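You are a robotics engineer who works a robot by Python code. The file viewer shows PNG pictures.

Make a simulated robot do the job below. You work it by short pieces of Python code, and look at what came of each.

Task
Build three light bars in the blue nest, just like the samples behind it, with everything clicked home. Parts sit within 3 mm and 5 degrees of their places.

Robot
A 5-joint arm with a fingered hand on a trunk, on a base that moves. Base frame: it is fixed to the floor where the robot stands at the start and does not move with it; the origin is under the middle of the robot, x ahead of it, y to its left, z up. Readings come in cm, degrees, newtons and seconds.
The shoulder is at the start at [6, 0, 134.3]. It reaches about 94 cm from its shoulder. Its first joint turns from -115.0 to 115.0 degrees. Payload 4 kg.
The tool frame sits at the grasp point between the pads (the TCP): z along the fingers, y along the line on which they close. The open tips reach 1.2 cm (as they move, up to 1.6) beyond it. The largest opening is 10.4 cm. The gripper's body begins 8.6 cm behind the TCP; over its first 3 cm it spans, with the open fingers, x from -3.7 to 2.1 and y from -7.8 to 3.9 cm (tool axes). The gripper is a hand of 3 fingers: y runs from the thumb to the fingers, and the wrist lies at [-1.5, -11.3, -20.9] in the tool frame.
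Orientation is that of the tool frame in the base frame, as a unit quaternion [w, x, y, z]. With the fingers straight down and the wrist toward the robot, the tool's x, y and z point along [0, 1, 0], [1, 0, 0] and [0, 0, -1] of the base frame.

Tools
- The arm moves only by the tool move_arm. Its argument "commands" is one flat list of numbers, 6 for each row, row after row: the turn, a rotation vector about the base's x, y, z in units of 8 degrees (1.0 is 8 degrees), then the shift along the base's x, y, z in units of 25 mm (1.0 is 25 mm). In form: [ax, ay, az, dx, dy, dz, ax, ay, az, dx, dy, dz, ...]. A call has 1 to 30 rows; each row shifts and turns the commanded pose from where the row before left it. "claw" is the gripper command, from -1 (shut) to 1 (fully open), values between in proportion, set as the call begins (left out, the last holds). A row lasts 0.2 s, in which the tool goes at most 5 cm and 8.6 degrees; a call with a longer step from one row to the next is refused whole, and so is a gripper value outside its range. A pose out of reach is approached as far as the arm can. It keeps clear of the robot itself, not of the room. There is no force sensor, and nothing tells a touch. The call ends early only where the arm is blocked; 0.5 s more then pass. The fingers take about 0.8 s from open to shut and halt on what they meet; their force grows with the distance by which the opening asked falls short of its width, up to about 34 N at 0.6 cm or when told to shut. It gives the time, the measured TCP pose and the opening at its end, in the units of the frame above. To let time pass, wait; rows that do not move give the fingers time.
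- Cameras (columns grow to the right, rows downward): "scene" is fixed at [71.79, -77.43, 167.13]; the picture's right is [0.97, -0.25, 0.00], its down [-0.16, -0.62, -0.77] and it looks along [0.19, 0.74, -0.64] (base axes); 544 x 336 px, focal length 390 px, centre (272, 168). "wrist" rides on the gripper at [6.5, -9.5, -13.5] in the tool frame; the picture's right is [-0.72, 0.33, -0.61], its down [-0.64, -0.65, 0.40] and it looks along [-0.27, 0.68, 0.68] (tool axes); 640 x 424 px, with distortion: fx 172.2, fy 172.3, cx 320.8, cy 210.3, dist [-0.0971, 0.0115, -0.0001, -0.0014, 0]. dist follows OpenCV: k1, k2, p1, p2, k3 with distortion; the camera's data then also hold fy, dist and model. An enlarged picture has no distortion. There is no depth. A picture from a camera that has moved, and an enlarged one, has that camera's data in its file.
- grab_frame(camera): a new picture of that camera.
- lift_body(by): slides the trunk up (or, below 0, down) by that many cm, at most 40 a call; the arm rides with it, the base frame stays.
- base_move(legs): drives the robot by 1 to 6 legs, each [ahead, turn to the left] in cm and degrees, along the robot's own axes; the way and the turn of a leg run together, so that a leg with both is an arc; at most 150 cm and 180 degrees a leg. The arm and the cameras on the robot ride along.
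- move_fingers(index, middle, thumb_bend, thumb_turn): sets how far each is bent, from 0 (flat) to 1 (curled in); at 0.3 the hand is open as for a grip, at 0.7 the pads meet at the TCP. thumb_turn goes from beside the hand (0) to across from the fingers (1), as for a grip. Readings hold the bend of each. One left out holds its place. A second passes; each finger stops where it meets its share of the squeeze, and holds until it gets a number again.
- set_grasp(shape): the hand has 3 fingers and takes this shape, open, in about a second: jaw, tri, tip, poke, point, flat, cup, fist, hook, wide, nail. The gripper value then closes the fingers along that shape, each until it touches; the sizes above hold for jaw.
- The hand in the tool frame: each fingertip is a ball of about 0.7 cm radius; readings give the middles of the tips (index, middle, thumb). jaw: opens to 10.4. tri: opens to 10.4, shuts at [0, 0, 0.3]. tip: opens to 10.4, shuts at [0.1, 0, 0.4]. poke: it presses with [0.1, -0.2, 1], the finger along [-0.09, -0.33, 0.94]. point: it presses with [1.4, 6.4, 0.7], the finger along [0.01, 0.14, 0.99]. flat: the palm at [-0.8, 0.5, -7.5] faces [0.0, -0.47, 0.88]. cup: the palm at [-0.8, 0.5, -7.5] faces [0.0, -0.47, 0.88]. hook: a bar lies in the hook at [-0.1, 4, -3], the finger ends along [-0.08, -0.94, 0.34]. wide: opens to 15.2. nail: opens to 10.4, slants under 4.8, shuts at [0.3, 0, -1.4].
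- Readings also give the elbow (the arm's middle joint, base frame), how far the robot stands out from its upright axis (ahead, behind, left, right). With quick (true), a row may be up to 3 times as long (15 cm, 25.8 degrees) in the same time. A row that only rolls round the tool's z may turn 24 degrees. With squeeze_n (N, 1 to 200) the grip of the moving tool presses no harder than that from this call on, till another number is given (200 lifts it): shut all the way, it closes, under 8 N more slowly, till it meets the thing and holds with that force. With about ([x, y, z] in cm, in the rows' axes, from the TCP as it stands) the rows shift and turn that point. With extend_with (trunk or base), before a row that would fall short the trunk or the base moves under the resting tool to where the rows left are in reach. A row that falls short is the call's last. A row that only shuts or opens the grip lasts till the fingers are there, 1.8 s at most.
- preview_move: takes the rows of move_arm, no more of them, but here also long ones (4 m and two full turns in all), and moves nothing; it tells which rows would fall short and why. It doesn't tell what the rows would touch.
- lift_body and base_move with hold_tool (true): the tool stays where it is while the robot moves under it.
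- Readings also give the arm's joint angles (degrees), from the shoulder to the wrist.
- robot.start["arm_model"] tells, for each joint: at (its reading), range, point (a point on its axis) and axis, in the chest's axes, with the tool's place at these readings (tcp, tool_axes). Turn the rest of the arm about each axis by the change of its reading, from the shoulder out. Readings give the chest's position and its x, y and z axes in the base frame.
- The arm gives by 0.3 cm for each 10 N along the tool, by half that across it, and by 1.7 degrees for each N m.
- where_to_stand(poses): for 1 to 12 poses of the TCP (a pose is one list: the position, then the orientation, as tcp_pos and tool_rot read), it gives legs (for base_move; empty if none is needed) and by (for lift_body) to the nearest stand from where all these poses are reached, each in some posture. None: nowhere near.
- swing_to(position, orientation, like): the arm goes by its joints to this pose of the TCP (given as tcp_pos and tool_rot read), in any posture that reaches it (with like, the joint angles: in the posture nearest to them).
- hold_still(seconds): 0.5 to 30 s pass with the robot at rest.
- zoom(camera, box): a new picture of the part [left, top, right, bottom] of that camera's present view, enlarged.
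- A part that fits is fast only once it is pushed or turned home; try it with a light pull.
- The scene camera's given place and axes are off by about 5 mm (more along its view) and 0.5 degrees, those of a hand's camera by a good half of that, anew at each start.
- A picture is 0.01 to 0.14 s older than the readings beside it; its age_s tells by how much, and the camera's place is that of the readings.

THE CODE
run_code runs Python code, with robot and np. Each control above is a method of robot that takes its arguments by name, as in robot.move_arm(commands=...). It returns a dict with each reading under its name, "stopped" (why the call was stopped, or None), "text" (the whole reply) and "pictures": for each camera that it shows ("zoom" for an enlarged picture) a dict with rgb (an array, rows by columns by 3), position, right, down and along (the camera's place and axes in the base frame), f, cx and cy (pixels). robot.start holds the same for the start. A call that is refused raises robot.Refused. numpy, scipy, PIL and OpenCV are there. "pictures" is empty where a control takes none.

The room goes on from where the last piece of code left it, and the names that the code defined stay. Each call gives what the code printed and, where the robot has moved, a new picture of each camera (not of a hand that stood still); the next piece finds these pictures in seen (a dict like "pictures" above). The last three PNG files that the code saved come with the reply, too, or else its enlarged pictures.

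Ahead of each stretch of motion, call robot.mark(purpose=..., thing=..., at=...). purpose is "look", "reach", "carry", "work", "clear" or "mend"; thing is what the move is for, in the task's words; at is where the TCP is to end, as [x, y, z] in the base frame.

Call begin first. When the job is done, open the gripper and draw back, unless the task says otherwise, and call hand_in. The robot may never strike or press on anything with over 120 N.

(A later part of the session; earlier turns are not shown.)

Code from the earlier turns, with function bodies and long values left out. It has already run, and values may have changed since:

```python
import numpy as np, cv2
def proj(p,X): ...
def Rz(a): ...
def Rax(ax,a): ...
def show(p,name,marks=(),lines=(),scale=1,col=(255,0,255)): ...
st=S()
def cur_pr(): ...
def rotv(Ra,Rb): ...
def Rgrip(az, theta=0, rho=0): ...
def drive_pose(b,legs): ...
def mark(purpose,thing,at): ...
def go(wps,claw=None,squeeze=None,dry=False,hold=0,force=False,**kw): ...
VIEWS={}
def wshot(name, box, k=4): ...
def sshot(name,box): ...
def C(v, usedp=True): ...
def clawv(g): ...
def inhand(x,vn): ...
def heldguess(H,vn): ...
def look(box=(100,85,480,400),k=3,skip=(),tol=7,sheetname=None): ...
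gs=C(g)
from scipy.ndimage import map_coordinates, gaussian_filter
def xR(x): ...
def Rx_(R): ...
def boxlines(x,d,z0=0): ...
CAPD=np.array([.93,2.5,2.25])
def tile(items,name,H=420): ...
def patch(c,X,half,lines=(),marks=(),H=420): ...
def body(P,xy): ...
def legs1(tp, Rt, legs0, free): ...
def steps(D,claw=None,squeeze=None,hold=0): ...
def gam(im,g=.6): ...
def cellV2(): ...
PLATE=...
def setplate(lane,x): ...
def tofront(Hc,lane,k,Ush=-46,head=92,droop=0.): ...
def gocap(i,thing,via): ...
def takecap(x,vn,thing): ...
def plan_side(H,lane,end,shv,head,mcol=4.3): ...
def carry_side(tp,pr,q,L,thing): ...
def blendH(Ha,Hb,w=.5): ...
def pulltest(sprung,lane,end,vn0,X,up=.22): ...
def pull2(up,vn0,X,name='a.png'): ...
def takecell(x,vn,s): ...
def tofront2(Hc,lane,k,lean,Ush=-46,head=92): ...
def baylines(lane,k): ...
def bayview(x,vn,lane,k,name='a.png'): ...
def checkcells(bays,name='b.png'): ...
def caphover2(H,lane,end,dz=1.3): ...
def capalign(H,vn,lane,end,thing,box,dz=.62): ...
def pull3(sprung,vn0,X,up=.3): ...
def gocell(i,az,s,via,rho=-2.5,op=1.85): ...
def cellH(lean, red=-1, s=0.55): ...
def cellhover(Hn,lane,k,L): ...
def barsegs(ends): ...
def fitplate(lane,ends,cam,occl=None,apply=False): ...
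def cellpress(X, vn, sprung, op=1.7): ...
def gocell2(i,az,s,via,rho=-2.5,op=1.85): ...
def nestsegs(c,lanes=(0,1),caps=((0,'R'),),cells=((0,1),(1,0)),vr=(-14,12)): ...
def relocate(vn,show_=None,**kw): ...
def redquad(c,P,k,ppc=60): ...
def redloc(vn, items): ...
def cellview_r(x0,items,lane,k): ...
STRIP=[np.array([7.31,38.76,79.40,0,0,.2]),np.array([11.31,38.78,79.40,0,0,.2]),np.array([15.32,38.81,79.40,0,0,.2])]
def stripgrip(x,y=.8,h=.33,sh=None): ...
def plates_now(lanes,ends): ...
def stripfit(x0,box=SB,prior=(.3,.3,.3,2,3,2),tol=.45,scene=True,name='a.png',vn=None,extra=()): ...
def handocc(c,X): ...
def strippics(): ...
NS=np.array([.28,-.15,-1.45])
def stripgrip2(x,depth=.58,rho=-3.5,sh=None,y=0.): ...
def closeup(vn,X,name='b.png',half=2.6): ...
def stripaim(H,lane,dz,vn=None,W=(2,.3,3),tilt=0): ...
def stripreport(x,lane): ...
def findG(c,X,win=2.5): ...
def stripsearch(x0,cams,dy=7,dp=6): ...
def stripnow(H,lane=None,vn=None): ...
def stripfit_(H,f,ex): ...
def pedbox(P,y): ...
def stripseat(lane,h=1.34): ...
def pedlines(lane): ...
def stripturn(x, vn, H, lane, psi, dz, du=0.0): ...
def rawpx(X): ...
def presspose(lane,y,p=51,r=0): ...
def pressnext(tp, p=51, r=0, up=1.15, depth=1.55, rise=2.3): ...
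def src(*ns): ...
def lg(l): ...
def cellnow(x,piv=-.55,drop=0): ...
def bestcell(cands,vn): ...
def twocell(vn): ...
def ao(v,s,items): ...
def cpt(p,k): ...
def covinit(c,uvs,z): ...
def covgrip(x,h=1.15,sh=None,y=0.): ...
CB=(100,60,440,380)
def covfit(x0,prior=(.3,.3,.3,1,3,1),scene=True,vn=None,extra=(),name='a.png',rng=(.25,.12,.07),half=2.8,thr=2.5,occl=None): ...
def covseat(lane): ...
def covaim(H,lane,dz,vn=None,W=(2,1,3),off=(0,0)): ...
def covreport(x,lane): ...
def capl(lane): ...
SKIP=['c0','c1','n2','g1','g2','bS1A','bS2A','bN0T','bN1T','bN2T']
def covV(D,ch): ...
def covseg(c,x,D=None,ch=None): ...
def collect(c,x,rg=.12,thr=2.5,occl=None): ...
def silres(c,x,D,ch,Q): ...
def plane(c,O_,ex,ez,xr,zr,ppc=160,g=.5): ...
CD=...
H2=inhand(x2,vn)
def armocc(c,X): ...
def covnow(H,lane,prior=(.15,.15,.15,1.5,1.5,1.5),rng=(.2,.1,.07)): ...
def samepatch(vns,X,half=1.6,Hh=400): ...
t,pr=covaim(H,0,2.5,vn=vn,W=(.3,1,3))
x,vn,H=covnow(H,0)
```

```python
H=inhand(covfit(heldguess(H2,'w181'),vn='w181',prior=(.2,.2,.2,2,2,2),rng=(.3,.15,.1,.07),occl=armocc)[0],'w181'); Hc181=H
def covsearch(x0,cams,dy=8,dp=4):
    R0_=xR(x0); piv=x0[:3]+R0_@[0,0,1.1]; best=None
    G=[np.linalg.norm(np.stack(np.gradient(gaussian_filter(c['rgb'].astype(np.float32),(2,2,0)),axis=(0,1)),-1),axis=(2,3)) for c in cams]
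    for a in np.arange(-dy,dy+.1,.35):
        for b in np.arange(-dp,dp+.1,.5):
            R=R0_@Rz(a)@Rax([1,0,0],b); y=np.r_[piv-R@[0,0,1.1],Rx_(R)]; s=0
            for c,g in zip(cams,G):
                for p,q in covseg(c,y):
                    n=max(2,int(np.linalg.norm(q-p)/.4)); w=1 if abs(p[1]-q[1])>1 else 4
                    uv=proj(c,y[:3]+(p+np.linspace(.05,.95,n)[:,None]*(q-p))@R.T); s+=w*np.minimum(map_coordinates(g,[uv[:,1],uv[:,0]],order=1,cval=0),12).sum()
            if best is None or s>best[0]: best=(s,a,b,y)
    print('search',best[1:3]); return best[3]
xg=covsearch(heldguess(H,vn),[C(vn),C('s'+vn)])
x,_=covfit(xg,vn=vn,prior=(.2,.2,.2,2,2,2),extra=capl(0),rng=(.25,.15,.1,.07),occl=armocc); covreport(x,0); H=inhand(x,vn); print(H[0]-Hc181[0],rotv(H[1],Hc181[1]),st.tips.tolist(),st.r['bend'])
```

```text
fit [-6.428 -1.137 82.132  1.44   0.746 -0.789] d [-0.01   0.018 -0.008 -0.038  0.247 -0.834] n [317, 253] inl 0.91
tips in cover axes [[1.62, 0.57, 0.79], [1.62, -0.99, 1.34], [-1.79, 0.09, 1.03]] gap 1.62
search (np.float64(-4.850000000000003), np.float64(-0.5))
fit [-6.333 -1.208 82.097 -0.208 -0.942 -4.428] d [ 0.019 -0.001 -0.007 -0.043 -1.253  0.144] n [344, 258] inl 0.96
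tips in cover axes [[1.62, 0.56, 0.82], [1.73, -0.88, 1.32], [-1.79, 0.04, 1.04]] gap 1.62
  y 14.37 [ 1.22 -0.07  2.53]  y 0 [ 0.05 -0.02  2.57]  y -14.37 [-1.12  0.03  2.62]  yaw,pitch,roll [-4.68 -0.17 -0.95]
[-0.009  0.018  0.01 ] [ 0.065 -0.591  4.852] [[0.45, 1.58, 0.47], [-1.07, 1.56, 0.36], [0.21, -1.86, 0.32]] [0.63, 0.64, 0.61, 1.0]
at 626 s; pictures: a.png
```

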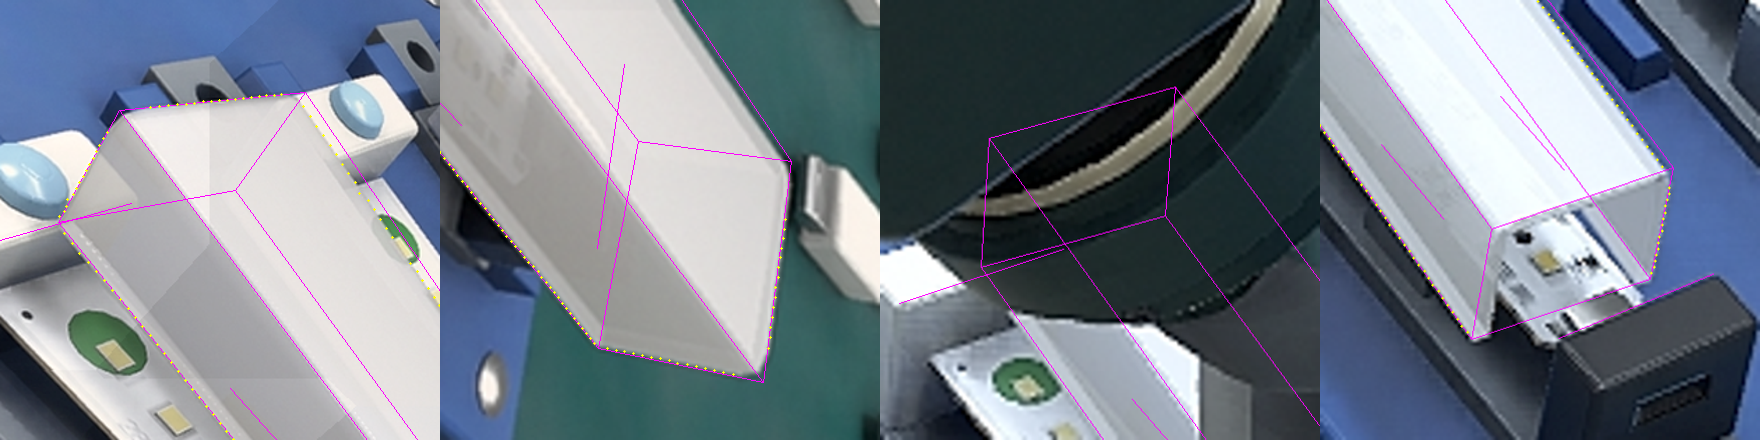

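```python
steps([(0,0,0)],claw=-1,squeeze=14,hold=2)
def covnow(H,lane,prior=(.2,.2,.2,2,2,2),rng=(.25,.15,.1,.07),dy=6,dp=3):
    def f(v): return covsearch(heldguess(H,v),[C(v),C('s'+v)],dy,dp)
    vn=look(CB,k=4,skip=SKIP,tol=10); xg=heldguess(H,vn); uv=proj(gs,xg[:3]+np.array([[0,17,0],[0,-17,0],[0,17,2],[0,-17,2]])@xR(xg).T); l,t=uv.min(0)-10; r,b=uv.max(0)+10
    sshot('s'+vn,[int(l),int(t),int(max(r,l+91)),int(max(b,t+57))])
    x,_=covfit(f(vn),vn=vn,prior=prior,extra=capl(lane),rng=rng,occl=armocc); covreport(x,lane); H2=inhand(x,vn); print('dH',H2[0]-H[0],rotv(H2[1],H[1])); return x,vn,H2
x,vn,H=covnow(H,0)
```

```text
steps: tcp [-6.318 -1.056 83.44 ] moved [0. 0. 0.] asked [0 0 0] gap 1.79 None t 627.3
locate w183 1 pts dp [-0.038  0.034 -0.015 -0.043  0.021  0.011] sd [0.036 0.054 0.043] rms 0.15
search (np.float64(5.199999999999989), np.float64(0.0))
fit [-6.42  -1.217 82.039 -0.125 -0.325  0.32 ] d [-0.081 -0.01  -0.052  0.116  0.604 -0.438] n [322, 258] inl 0.99
tips in cover axes [[1.61, 0.58, 0.91], [1.74, -0.98, 1.3], [-1.72, 0.13, 1.14]] gap 1.79
  y 14.37 [-0.05 -0.03  2.48]  y 0 [-0.04 -0.03  2.52]  y -14.37 [-0.02 -0.03  2.55]  yaw,pitch,roll [ 0.07 -0.13 -0.32]
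dH [ 0.005 -0.082  0.052] [-0.643  0.127 -4.757]
at 627 s; pictures: scene, wrist, a.png
```

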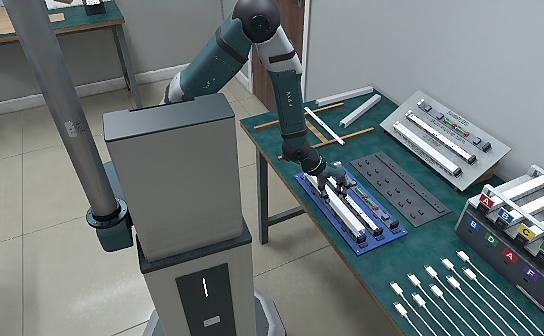

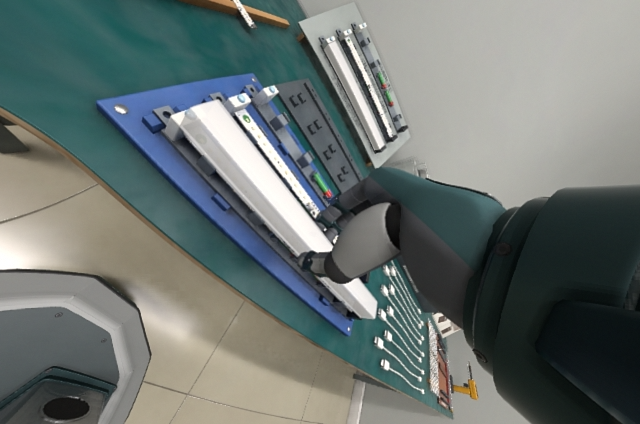

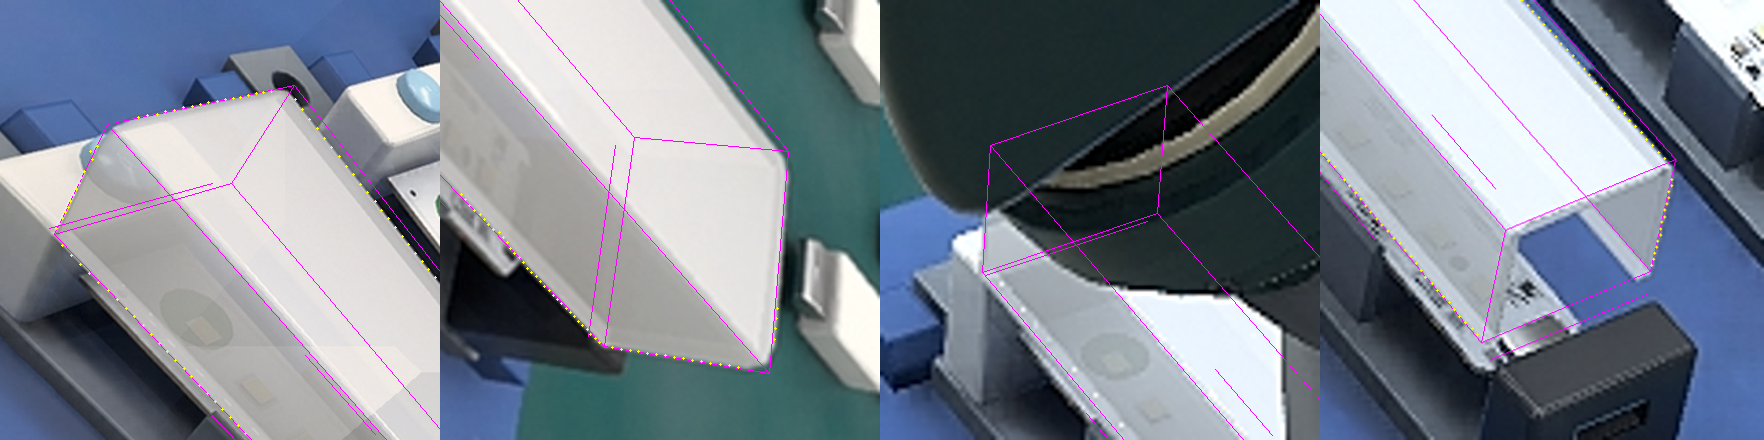

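```python
steps([(.03,.02,-.25),(0,0,-.3),(0,0,-.25)],hold=1)
x,vn,H=covnow(H,0,dy=2,dp=2)
```

```text
steps: tcp [-6.212 -1.036 82.59 ] moved [ 0.106  0.02  -0.85 ] asked [ 0.03  0.02 -0.8 ] gap 1.77 None t 628.2
locate w184 2 pts dp [ 0.007 -0.033  0.012 -0.044  0.052 -0.066] sd [0.018 0.025 0.026] rms 0.14
search (np.float64(-0.24999999999999956), np.float64(2.0))
fit [-6.491 -1.118 81.202  3.121  0.471  0.548] d [-0.059 -0.039  0.049  1.102  0.824  0.375] n [319, 251] inl 0.98
tips in cover axes [[1.66, 0.63, 0.86], [1.78, -0.91, 1.33], [-1.67, 0.19, 1.06]] gap 1.77
  y 14.37 [-0.18  0.05  2.46]  y 0 [-0.11  0.07  1.68]  y -14.37 [-0.03  0.09  0.9 ]  yaw,pitch,roll [0.29 3.12 0.46]
dH [-0.013 -0.058 -0.048] [ 0.739  3.118 -0.284]
at 628 s; pictures: scene, wrist, a.png
```

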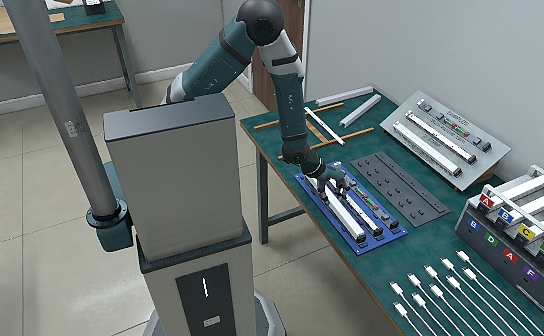

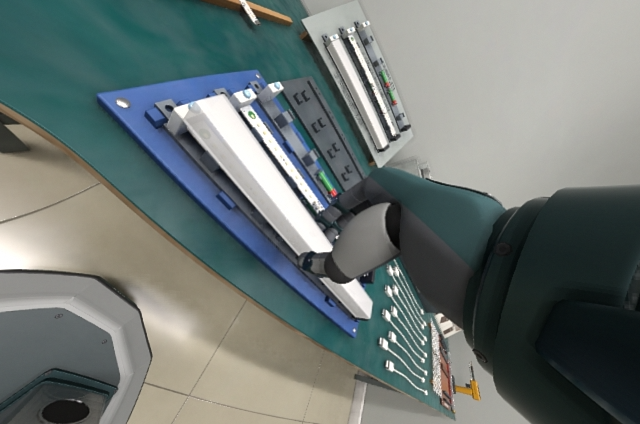

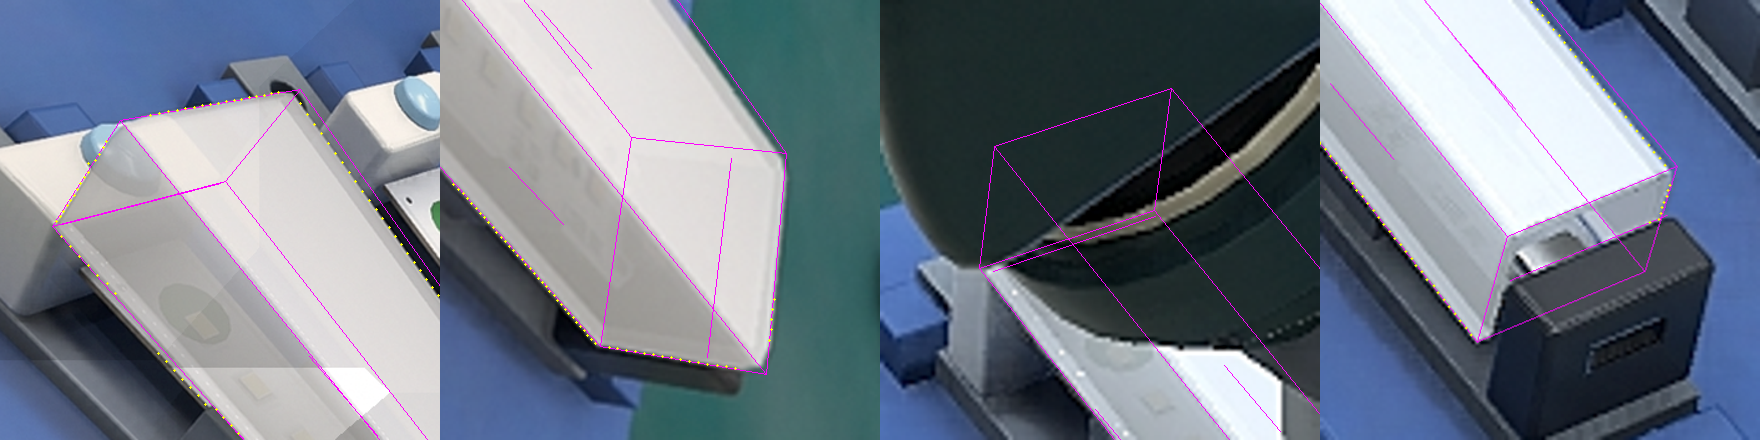

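```python
P=PLATE[0]; Rp=xR(P)
def capbox(lane,s): P=PLATE[lane]; return boxlines(np.r_[P[:3]+xR(P)@[0,s*14.89,0],0,0,P[5]],[2.5,.93,2.25])
wshot(vn+'e',[150,85,256,160],6)['pose']=vn
def ends(vn,lane,x,name='a.png'):
    P=PLATE[lane]; Rp=xR(P)
    a=patch(C(vn+'e'),P[:3]+Rp@[-.6,14.3,1.8],2.0,H=600); b=patch(C('s'+vn),P[:3]+Rp@[0,-14.4,1.5],2.4,H=600)
    a2=patch(C(vn+'e'),P[:3]+Rp@[-.6,14.3,1.8],2.0,capbox(lane,1),H=600); b2=patch(C('s'+vn),P[:3]+Rp@[0,-14.4,1.5],2.4,capbox(lane,-1),H=600)
    tile([gam(a,1.2),gam(b,.8)],name,600); tile([gam(a2,1.2),gam(b2,.8)],'b.png',600)
ends(vn,0,x); print(CAPD)
```

```text
[0.9  2.48 2.19]
at 628 s; pictures: a.png, b.png
```

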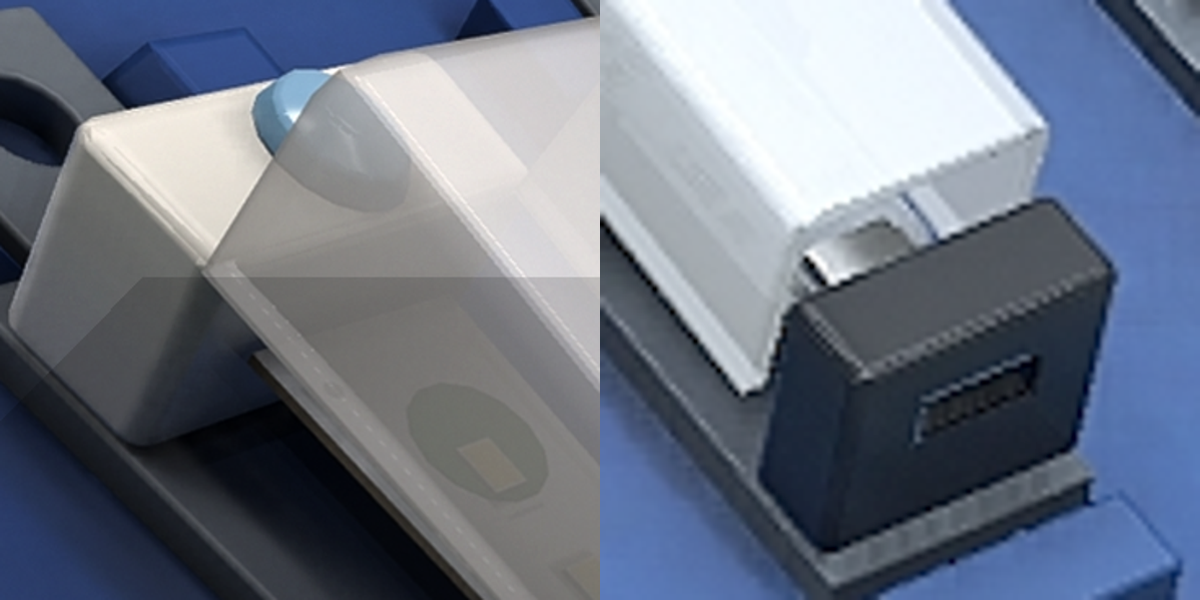

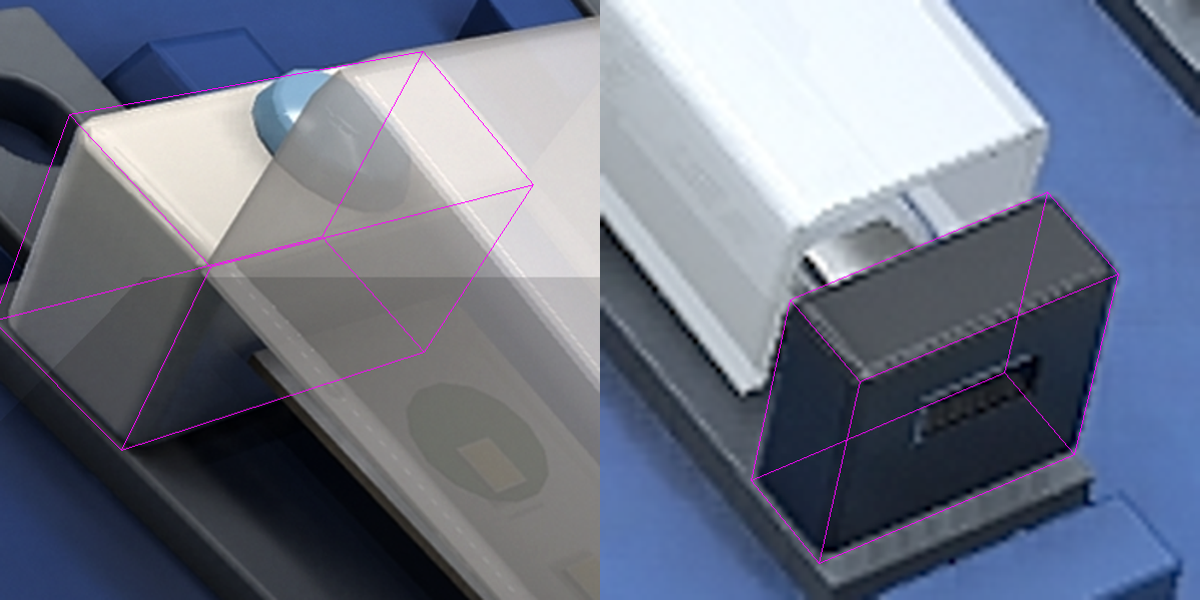

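```python
steps([(.03,-.1,.05),(.03,-.06,-.05),(0,0,-.25)],hold=1)
x,vn,H=covnow(H,0,dy=2,dp=3); wshot(vn+'e',[150,85,256,160],6)['pose']=vn; ends(vn,0,x,'c.png')
```

```text
steps: tcp [-6.241 -1.285 82.43 ] moved [-0.029 -0.249 -0.16 ] asked [ 0.06 -0.16 -0.25] gap 1.77 None t 629.1
locate w185 2 pts dp [-0.048  0.014 -0.041 -0.017  0.023  0.036] sd [0.017 0.026 0.026] rms 0.14
search (np.float64(0.10000000000000053), np.float64(-3.0))
fit [-6.39  -1.428 81.021 -0.123  0.765  0.428] d [-0.001  0.011 -0.006 -0.102  0.285 -0.164] n [322, 254] inl 0.99
tips in cover axes [[1.65, 0.63, 0.9], [1.78, -0.93, 1.29], [-1.68, 0.17, 1.06]] gap 1.77
  y 14.37 [-0.05 -0.24  1.47]  y 0 [-0.01 -0.24  1.5 ]  y -14.37 [ 0.04 -0.24  1.53]  yaw,pitch,roll [ 0.18 -0.12  0.77]
dH [-0.043 -0.002  0.019] [ 0.296 -3.096 -0.087]
at 629 s; pictures: scene, wrist, a.png, c.png, b.png
```

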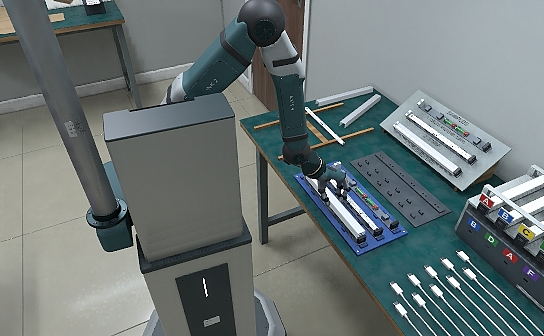

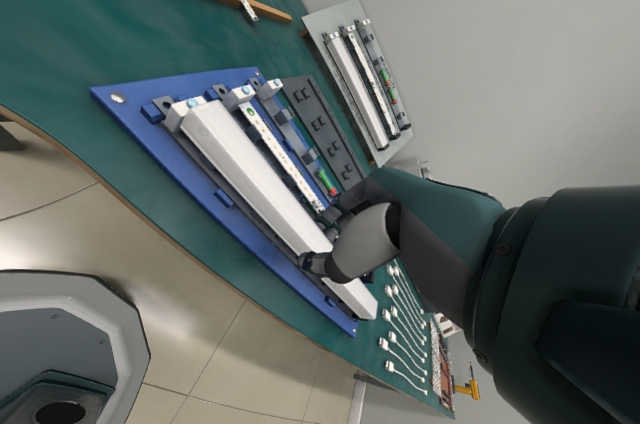

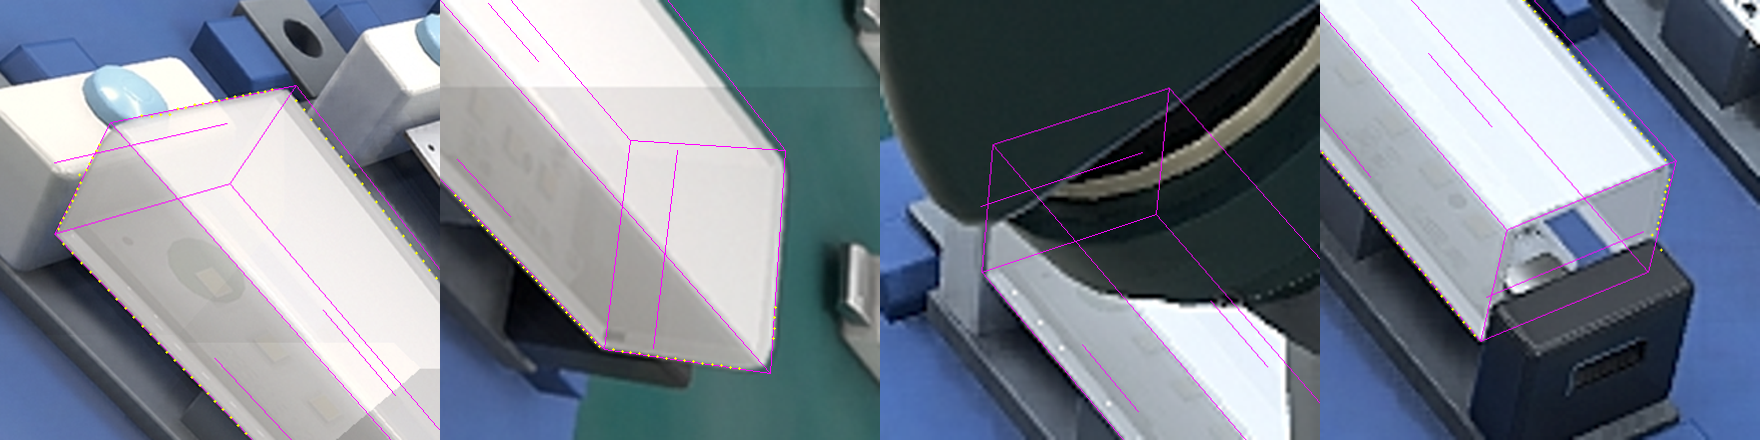

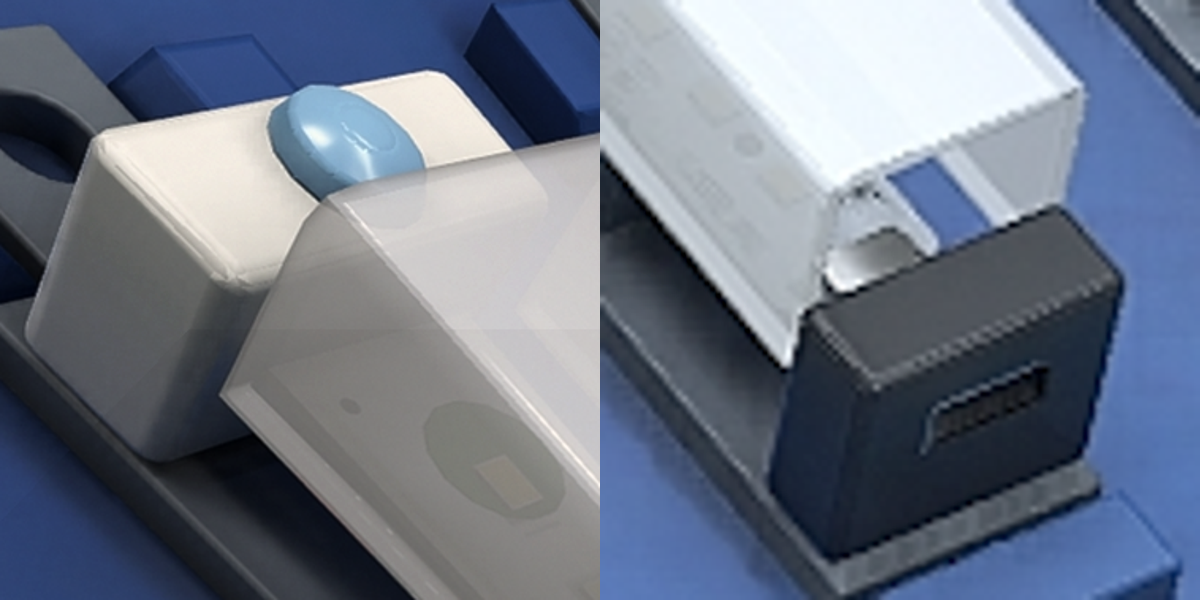

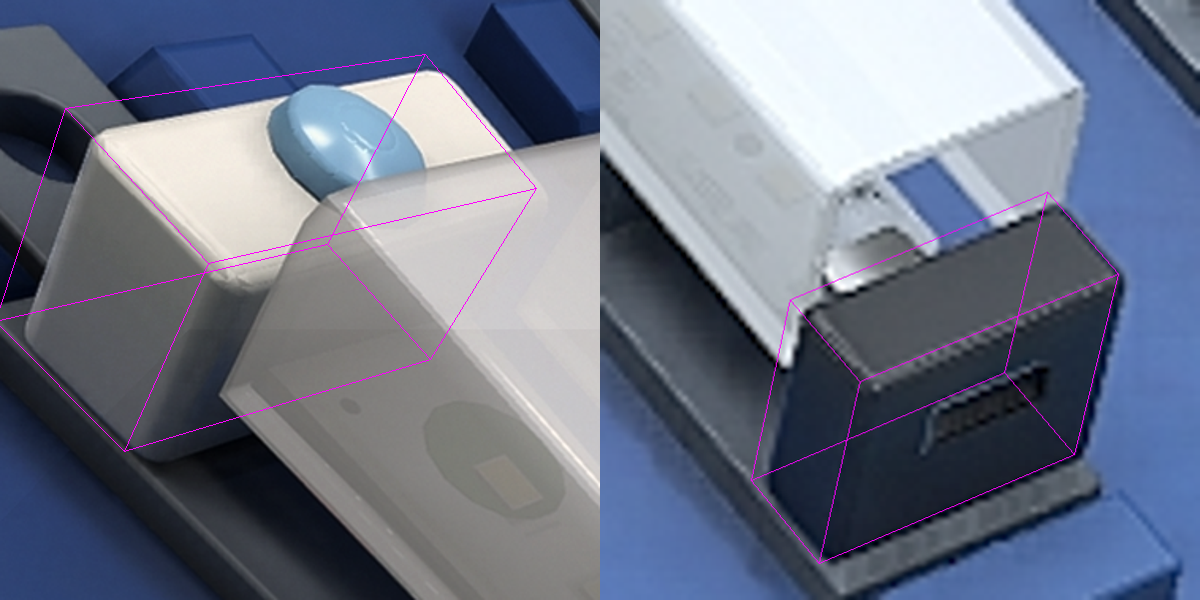

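```python
steps([(.02,.06,-.2),(0,0,-.3),(0,0,-.4),(0,0,-.4)],hold=1)
x,vn,H=covnow(H,0,dy=2,dp=3); wshot(vn+'e',[150,85,256,160],6)['pose']=vn; ends(vn,0,x,'b.png')
```

```text
steps: tcp [-6.257 -1.21  81.13 ] moved [-0.016  0.075 -1.3  ] asked [ 0.02  0.06 -1.3 ] gap 1.77 None t 630.2
locate w186 1 pts dp [-0.047  0.038 -0.063 -0.01   0.048  0.02 ] sd [0.035 0.055 0.041] rms 0.18
search (np.float64(-0.24999999999999956), np.float64(-0.5))
fit [-6.386 -1.399 79.738 -0.172  0.363  0.48 ] d [ 0.    -0.018  0.004  0.421 -0.371  0.344] n [324, 247] inl 0.99
tips in cover axes [[1.66, 0.65, 0.89], [1.78, -0.91, 1.28], [-1.65, 0.04, 1.11]] gap 1.77
  y 14.37 [-0.06 -0.21  0.17]  y 0 [-0.   -0.21  0.21]  y -14.37 [ 0.05 -0.21  0.26]  yaw,pitch,roll [ 0.23 -0.17  0.36]
dH [-0.028 -0.     0.003] [-0.386 -0.087  0.001]
at 630 s; pictures: scene, wrist, a.png, b.png
```

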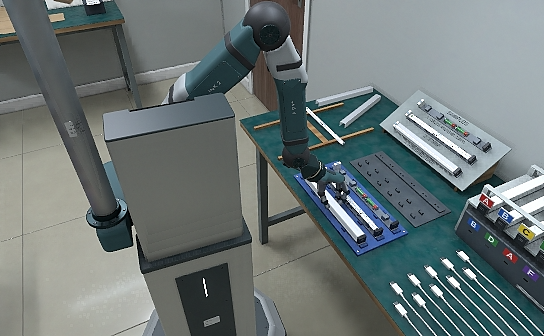

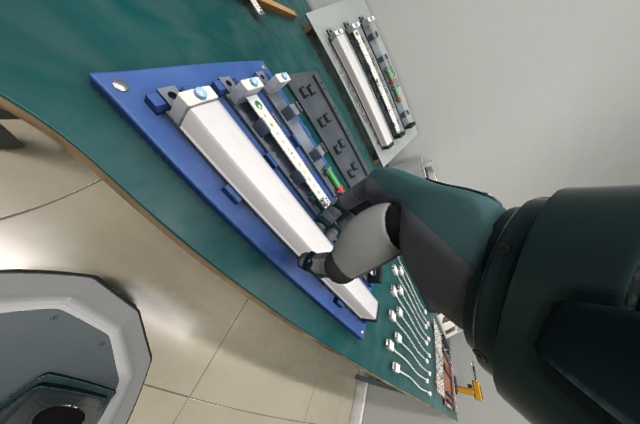

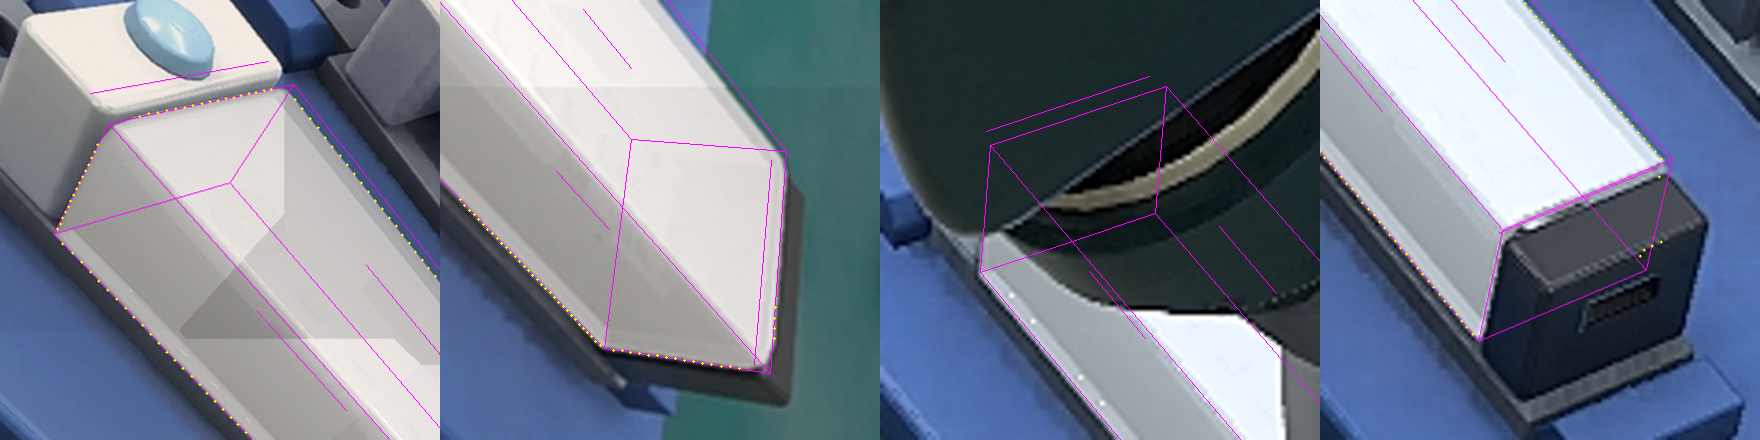

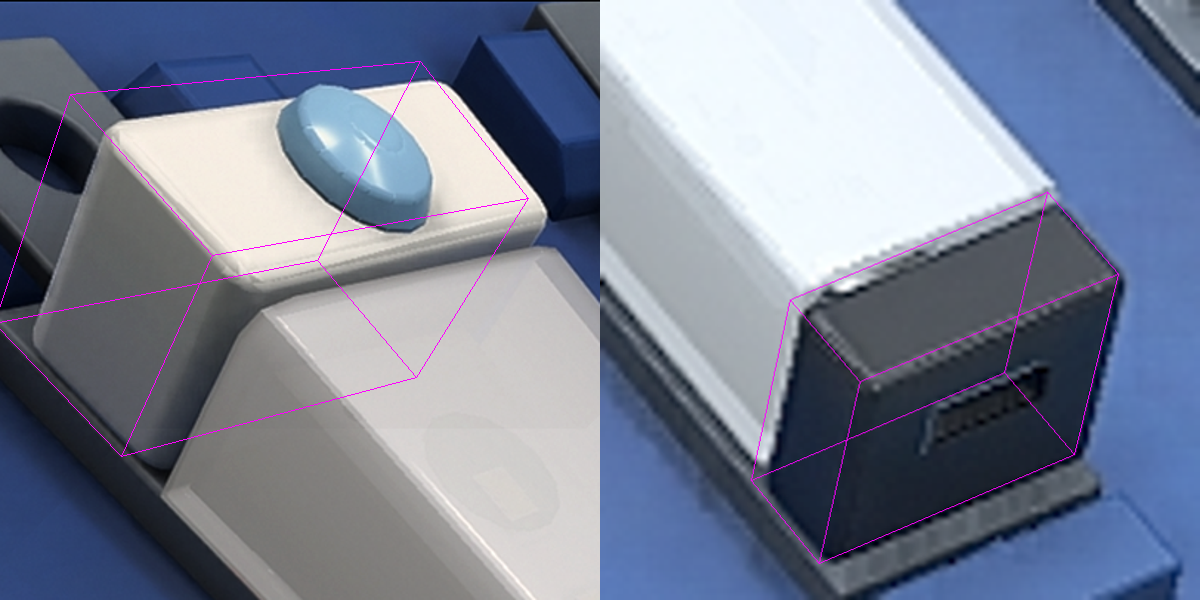

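```python
z0=st.p[2]
steps([(0,.04,-.3),(0,0,-.35),(0,0,-.35),(0,0,-.3)],claw=-1,squeeze=28,hold=2); spr=st.p[2]-(z0-1.3); print('sprung',spr)
x,vn,H=covnow(H,0,dy=3,dp=3); wshot(vn+'e',[150,85,256,160],6)['pose']=vn; ends(vn,0,x,'b.png')
```

```text
steps: tcp [-6.232 -1.134 80.79 ] moved [ 0.025  0.077 -0.34 ] asked [ 0.    0.04 -1.3 ] gap 1.72 None t 631.5
sprung 0.960000000000008
locate w187 1 pts dp [-0.016  0.068 -0.004  0.039 -0.07  -0.044] sd [0.035 0.055 0.041] rms 0.21
search (np.float64(0.5000000000000009), np.float64(1.5))
fit [-6.405 -1.352 79.624  0.328  0.412  0.465] d [-0.017  0.026  0.179 -0.971  0.774 -0.274] n [320, 243] inl 0.99
tips in cover axes [[1.63, 0.7, 0.7], [1.79, -0.91, 1.18], [-1.65, -0.0, 0.9]] gap 1.72
  y 14.37 [-0.07 -0.16  0.18]  y 0 [-0.02 -0.16  0.1 ]  y -14.37 [ 0.03 -0.16  0.02]  yaw,pitch,roll [0.21 0.33 0.41]
dH [ 0.006 -0.012 -0.188] [ 0.701  0.544 -0.408]
at 632 s; pictures: scene, wrist, a.png, b.png
```

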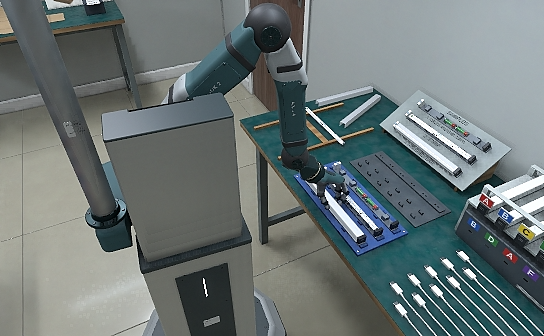

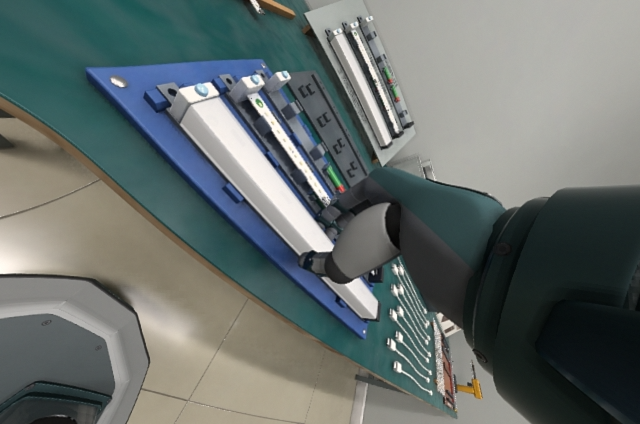

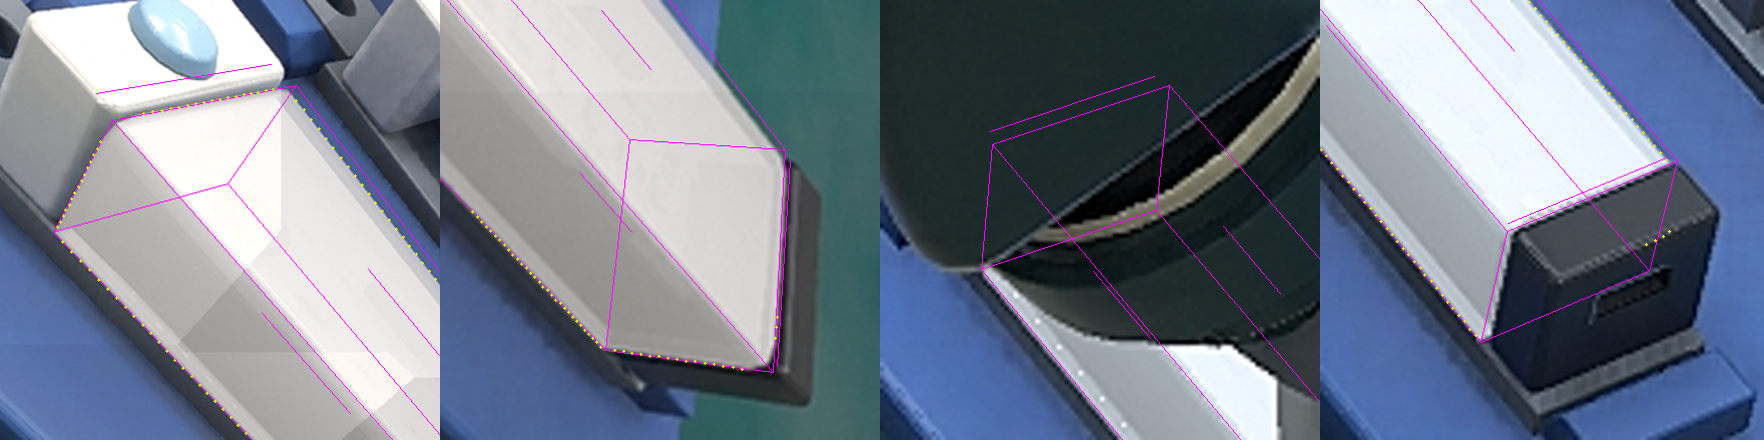

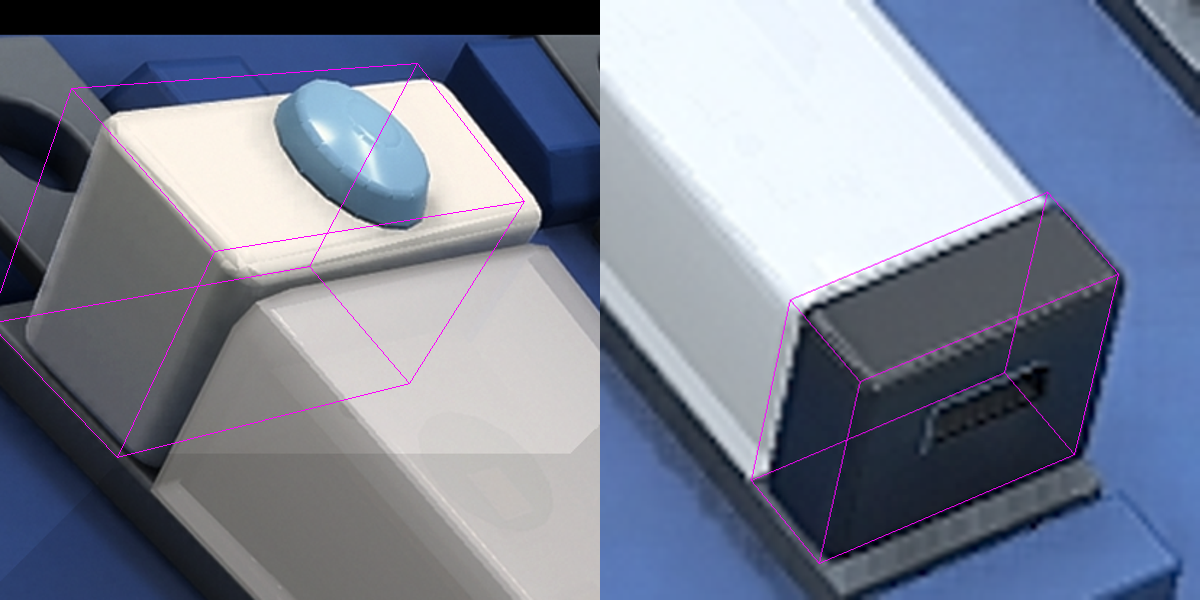

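```python
def covpull(spr,vn,lane,up=.35):
    P=PLATE[lane]; Rp=xR(P); XR=P[:3]+Rp@[0,-14.6,.7]; XL=P[:3]+Rp@[-.6,14.6,.7]
    steps([(0,0,spr*.5),(0,0,spr*.5),(0,0,up)],squeeze=14,claw=-1,hold=1)
    u,v=proj(gs,XR); s1=C(sshot('spt',[int(u)-44,int(v)-27,int(u)+44,int(v)+27])); wshot('pt',[150,85,256,160],6)
    c0=C(vn+'e'); c1=dict(c0); c1['rgb']=VIEWS['pt']['rgb']
    tile([gam(patch(c_,XL,2.6,H=500),1.0) for c_ in(c0,c1)],'a.png',500); tile([gam(patch(c_,XR,2.6,H=500),.8) for c_ in(C('s'+vn),s1)],'b.png',500)
covpull(spr,vn,0,.4)
```

```text
steps: tcp [-6.21  -1.128 81.15 ] moved [0.022 0.006 0.36 ] asked [0.   0.   1.36] gap 1.72 None t 632.8
at 633 s; pictures: scene, wrist, a.png, b.png
```

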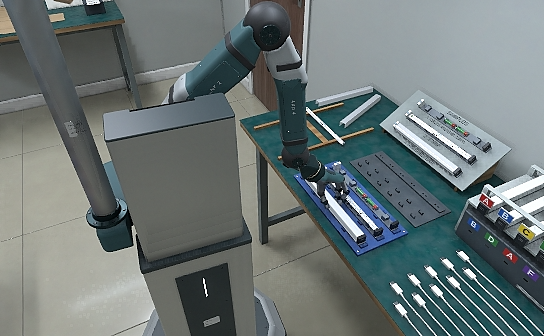

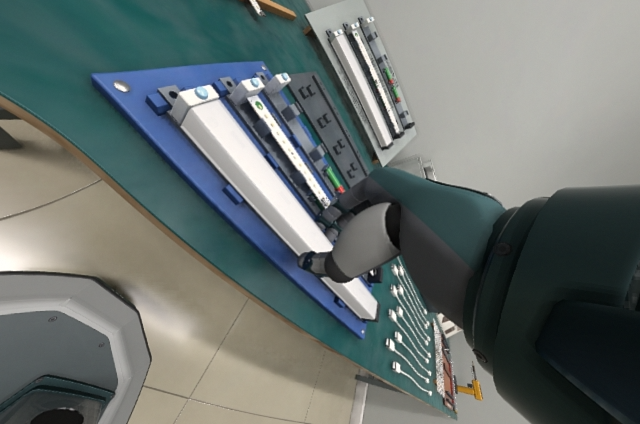

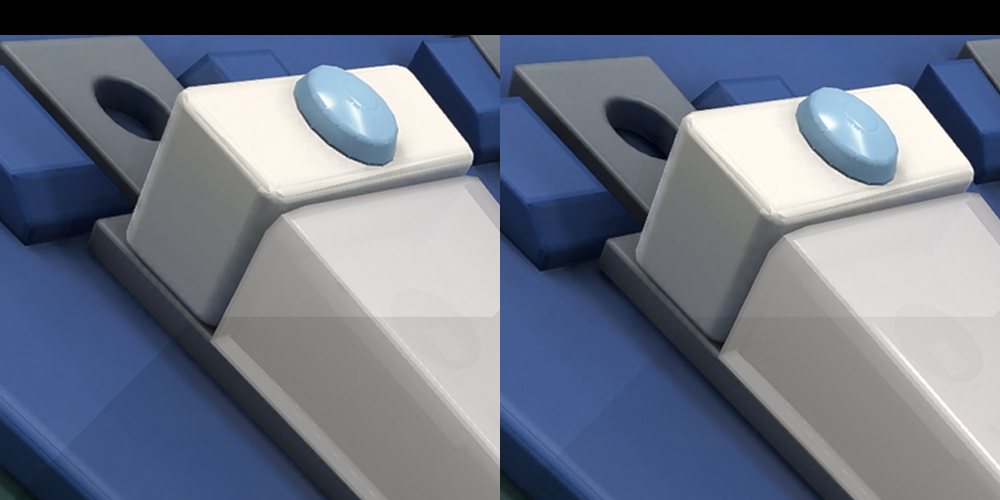

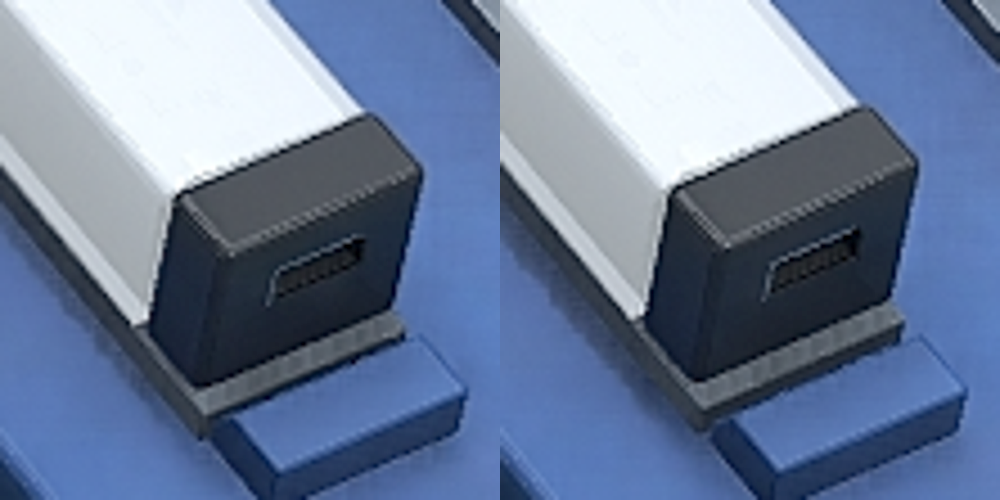

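```python
steps([(0,0.03,-.17),(0,0,-.13)],hold=1)
mark('clear','cover',st.p+[0,0,6])
steps([(0,0,0)],claw=clawv(3.8),squeeze=34,hold=1)
xs2=STRIP[2].copy(); P=xs2[:3]+[0,0,.5]; R=Rgrip(xs2[5],0,-3.5); tp=P-R@NS
L=legs1(tp,R,[[24,0]],(0,0))
b=drive_pose(st.base,L); sh=np.r_[body(b[None],(6,0))[0]+(st.sh[:2]-body(st.base[None],(6,0))[0]),st.sh[2]]; off=sh-st.sh
tp,R,pr,th=stripgrip2(xs2,sh=sh); print(tp,pr,th)
p0,r0=cur_pr(); E=tp+[-1,0,7]-off
go([(st.p+[0,0,1.5],p0,r0,1.2),(st.p+[0,0,5],p0,r0),(E,*pr)],v=4.5,w=8.3,blend=2.5,acc=1.3)
c=C(sshot('sp',[290,150,420,260])); gam(show(c,None,scale=1.4),1.0).save('a.png')
print(plates_now((0,1,2),{0:'RL',1:'RL',2:'RL'}))
```

```text
steps: tcp [-6.285 -1.144 81.04 ] moved [-0.075 -0.016 -0.11 ] asked [ 0.    0.03 -0.3 ] gap 1.76 None t 633.5
steps: tcp [-6.195 -1.05  80.89 ] moved [ 0.09   0.094 -0.15 ] asked [0 0 0] gap 3.76 None t 634.7
legs [[24.66, 0.0]] base [-46.545  30.947  84.63 ] sh [-45.9    36.806 112.52 ] pr [49.499 -0.01 ] ik (array([ 84.434,  55.084,  98.936, -14.521,  -0.01 ]), np.float64(50.79440119754512)) margins [np.float64(19.8), np.float64(70.6), np.float64(9.3)]
[15.539 38.531 78.462] [49.499  0.001] -0.007072891671502075
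go 10 rows: tcp [12.065 13.931 85.66 ] err [-0.166 -0.048  0.198] [-0.373 -0.048  0.122] gap 3.75 stop None
["joints allow a turn about the tool's z of: [0.0, 0.0]"]
0 [ 0.011 -0.042 -0.     0.     0.     0.022]
1 [-0.023  0.009 -0.     0.     0.     0.097]
2 [ 0.036  0.035  0.     0.    -0.     0.259]
{0: array([-6.373, -1.23 , 79.523,  0.   , -0.   ,  0.273]), 1: array([-0.532, -1.254, 79.532,  0.   ,  0.   ,  0.343]), 2: array([ 5.254, -1.128, 79.53 ,  0.   , -0.   ,  0.476])}
at 637 s; pictures: scene, wrist, a.png
```

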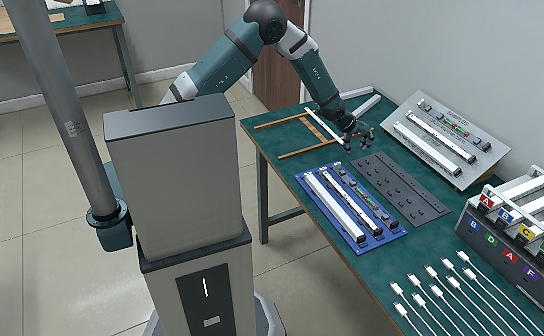

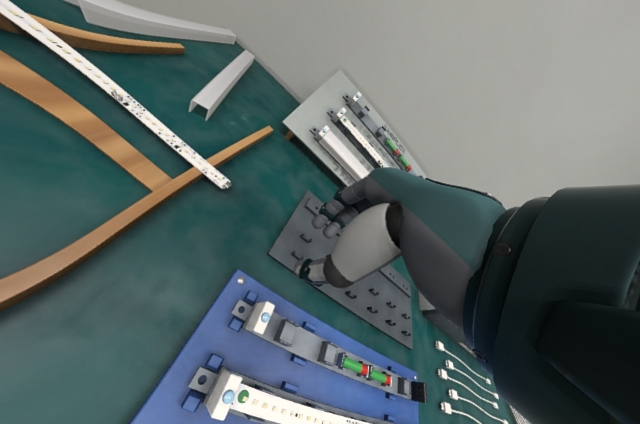

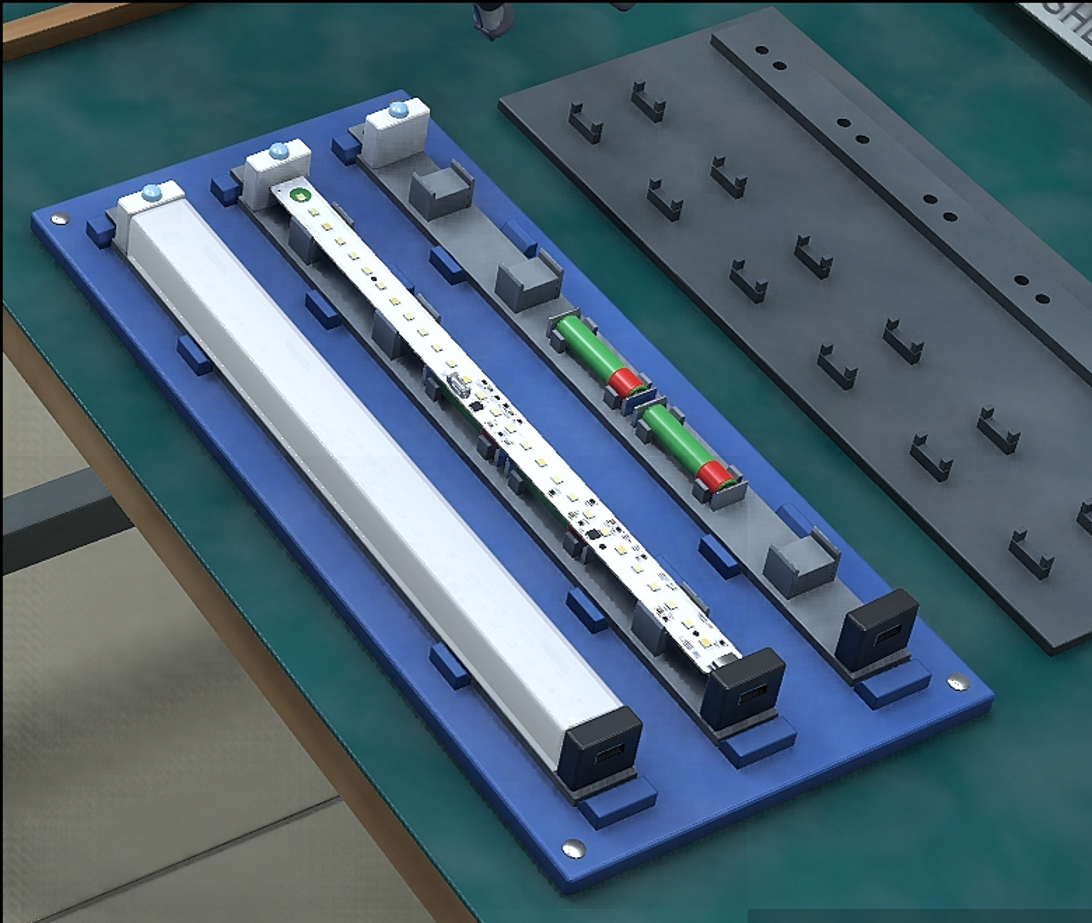

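```python
for l,xx in plates_now((0,1,2),{0:'RL',1:'RL',2:'RL'}).items():
    if l!=1: setplate(l,xx)
def seam(c,lane,ys=(13.2,-13.2),half=2.6):
    P=PLATE[lane]; Rp=xR(P)
    return [gam(plane(c,P[:3]+Rp@[-1.3,y,0],-Rp[:,1],Rp[:,2],(-half,half),(-.8,2.6),ppc=130,g=1),.9) for y in ys]
tile(seam(C('sp'),0),'a.png',442); tile(seam(C('w187e'),0,(13.2,))+seam(C('w187'),0,(13.2,-13.2)),'b.png',442)
```

```text
0 [ 0.011 -0.042 -0.     0.     0.     0.02 ]
1 [-0.024  0.009 -0.     0.     0.     0.095]
2 [ 0.036  0.035  0.     0.    -0.     0.258]
at 637 s; pictures: a.png
```

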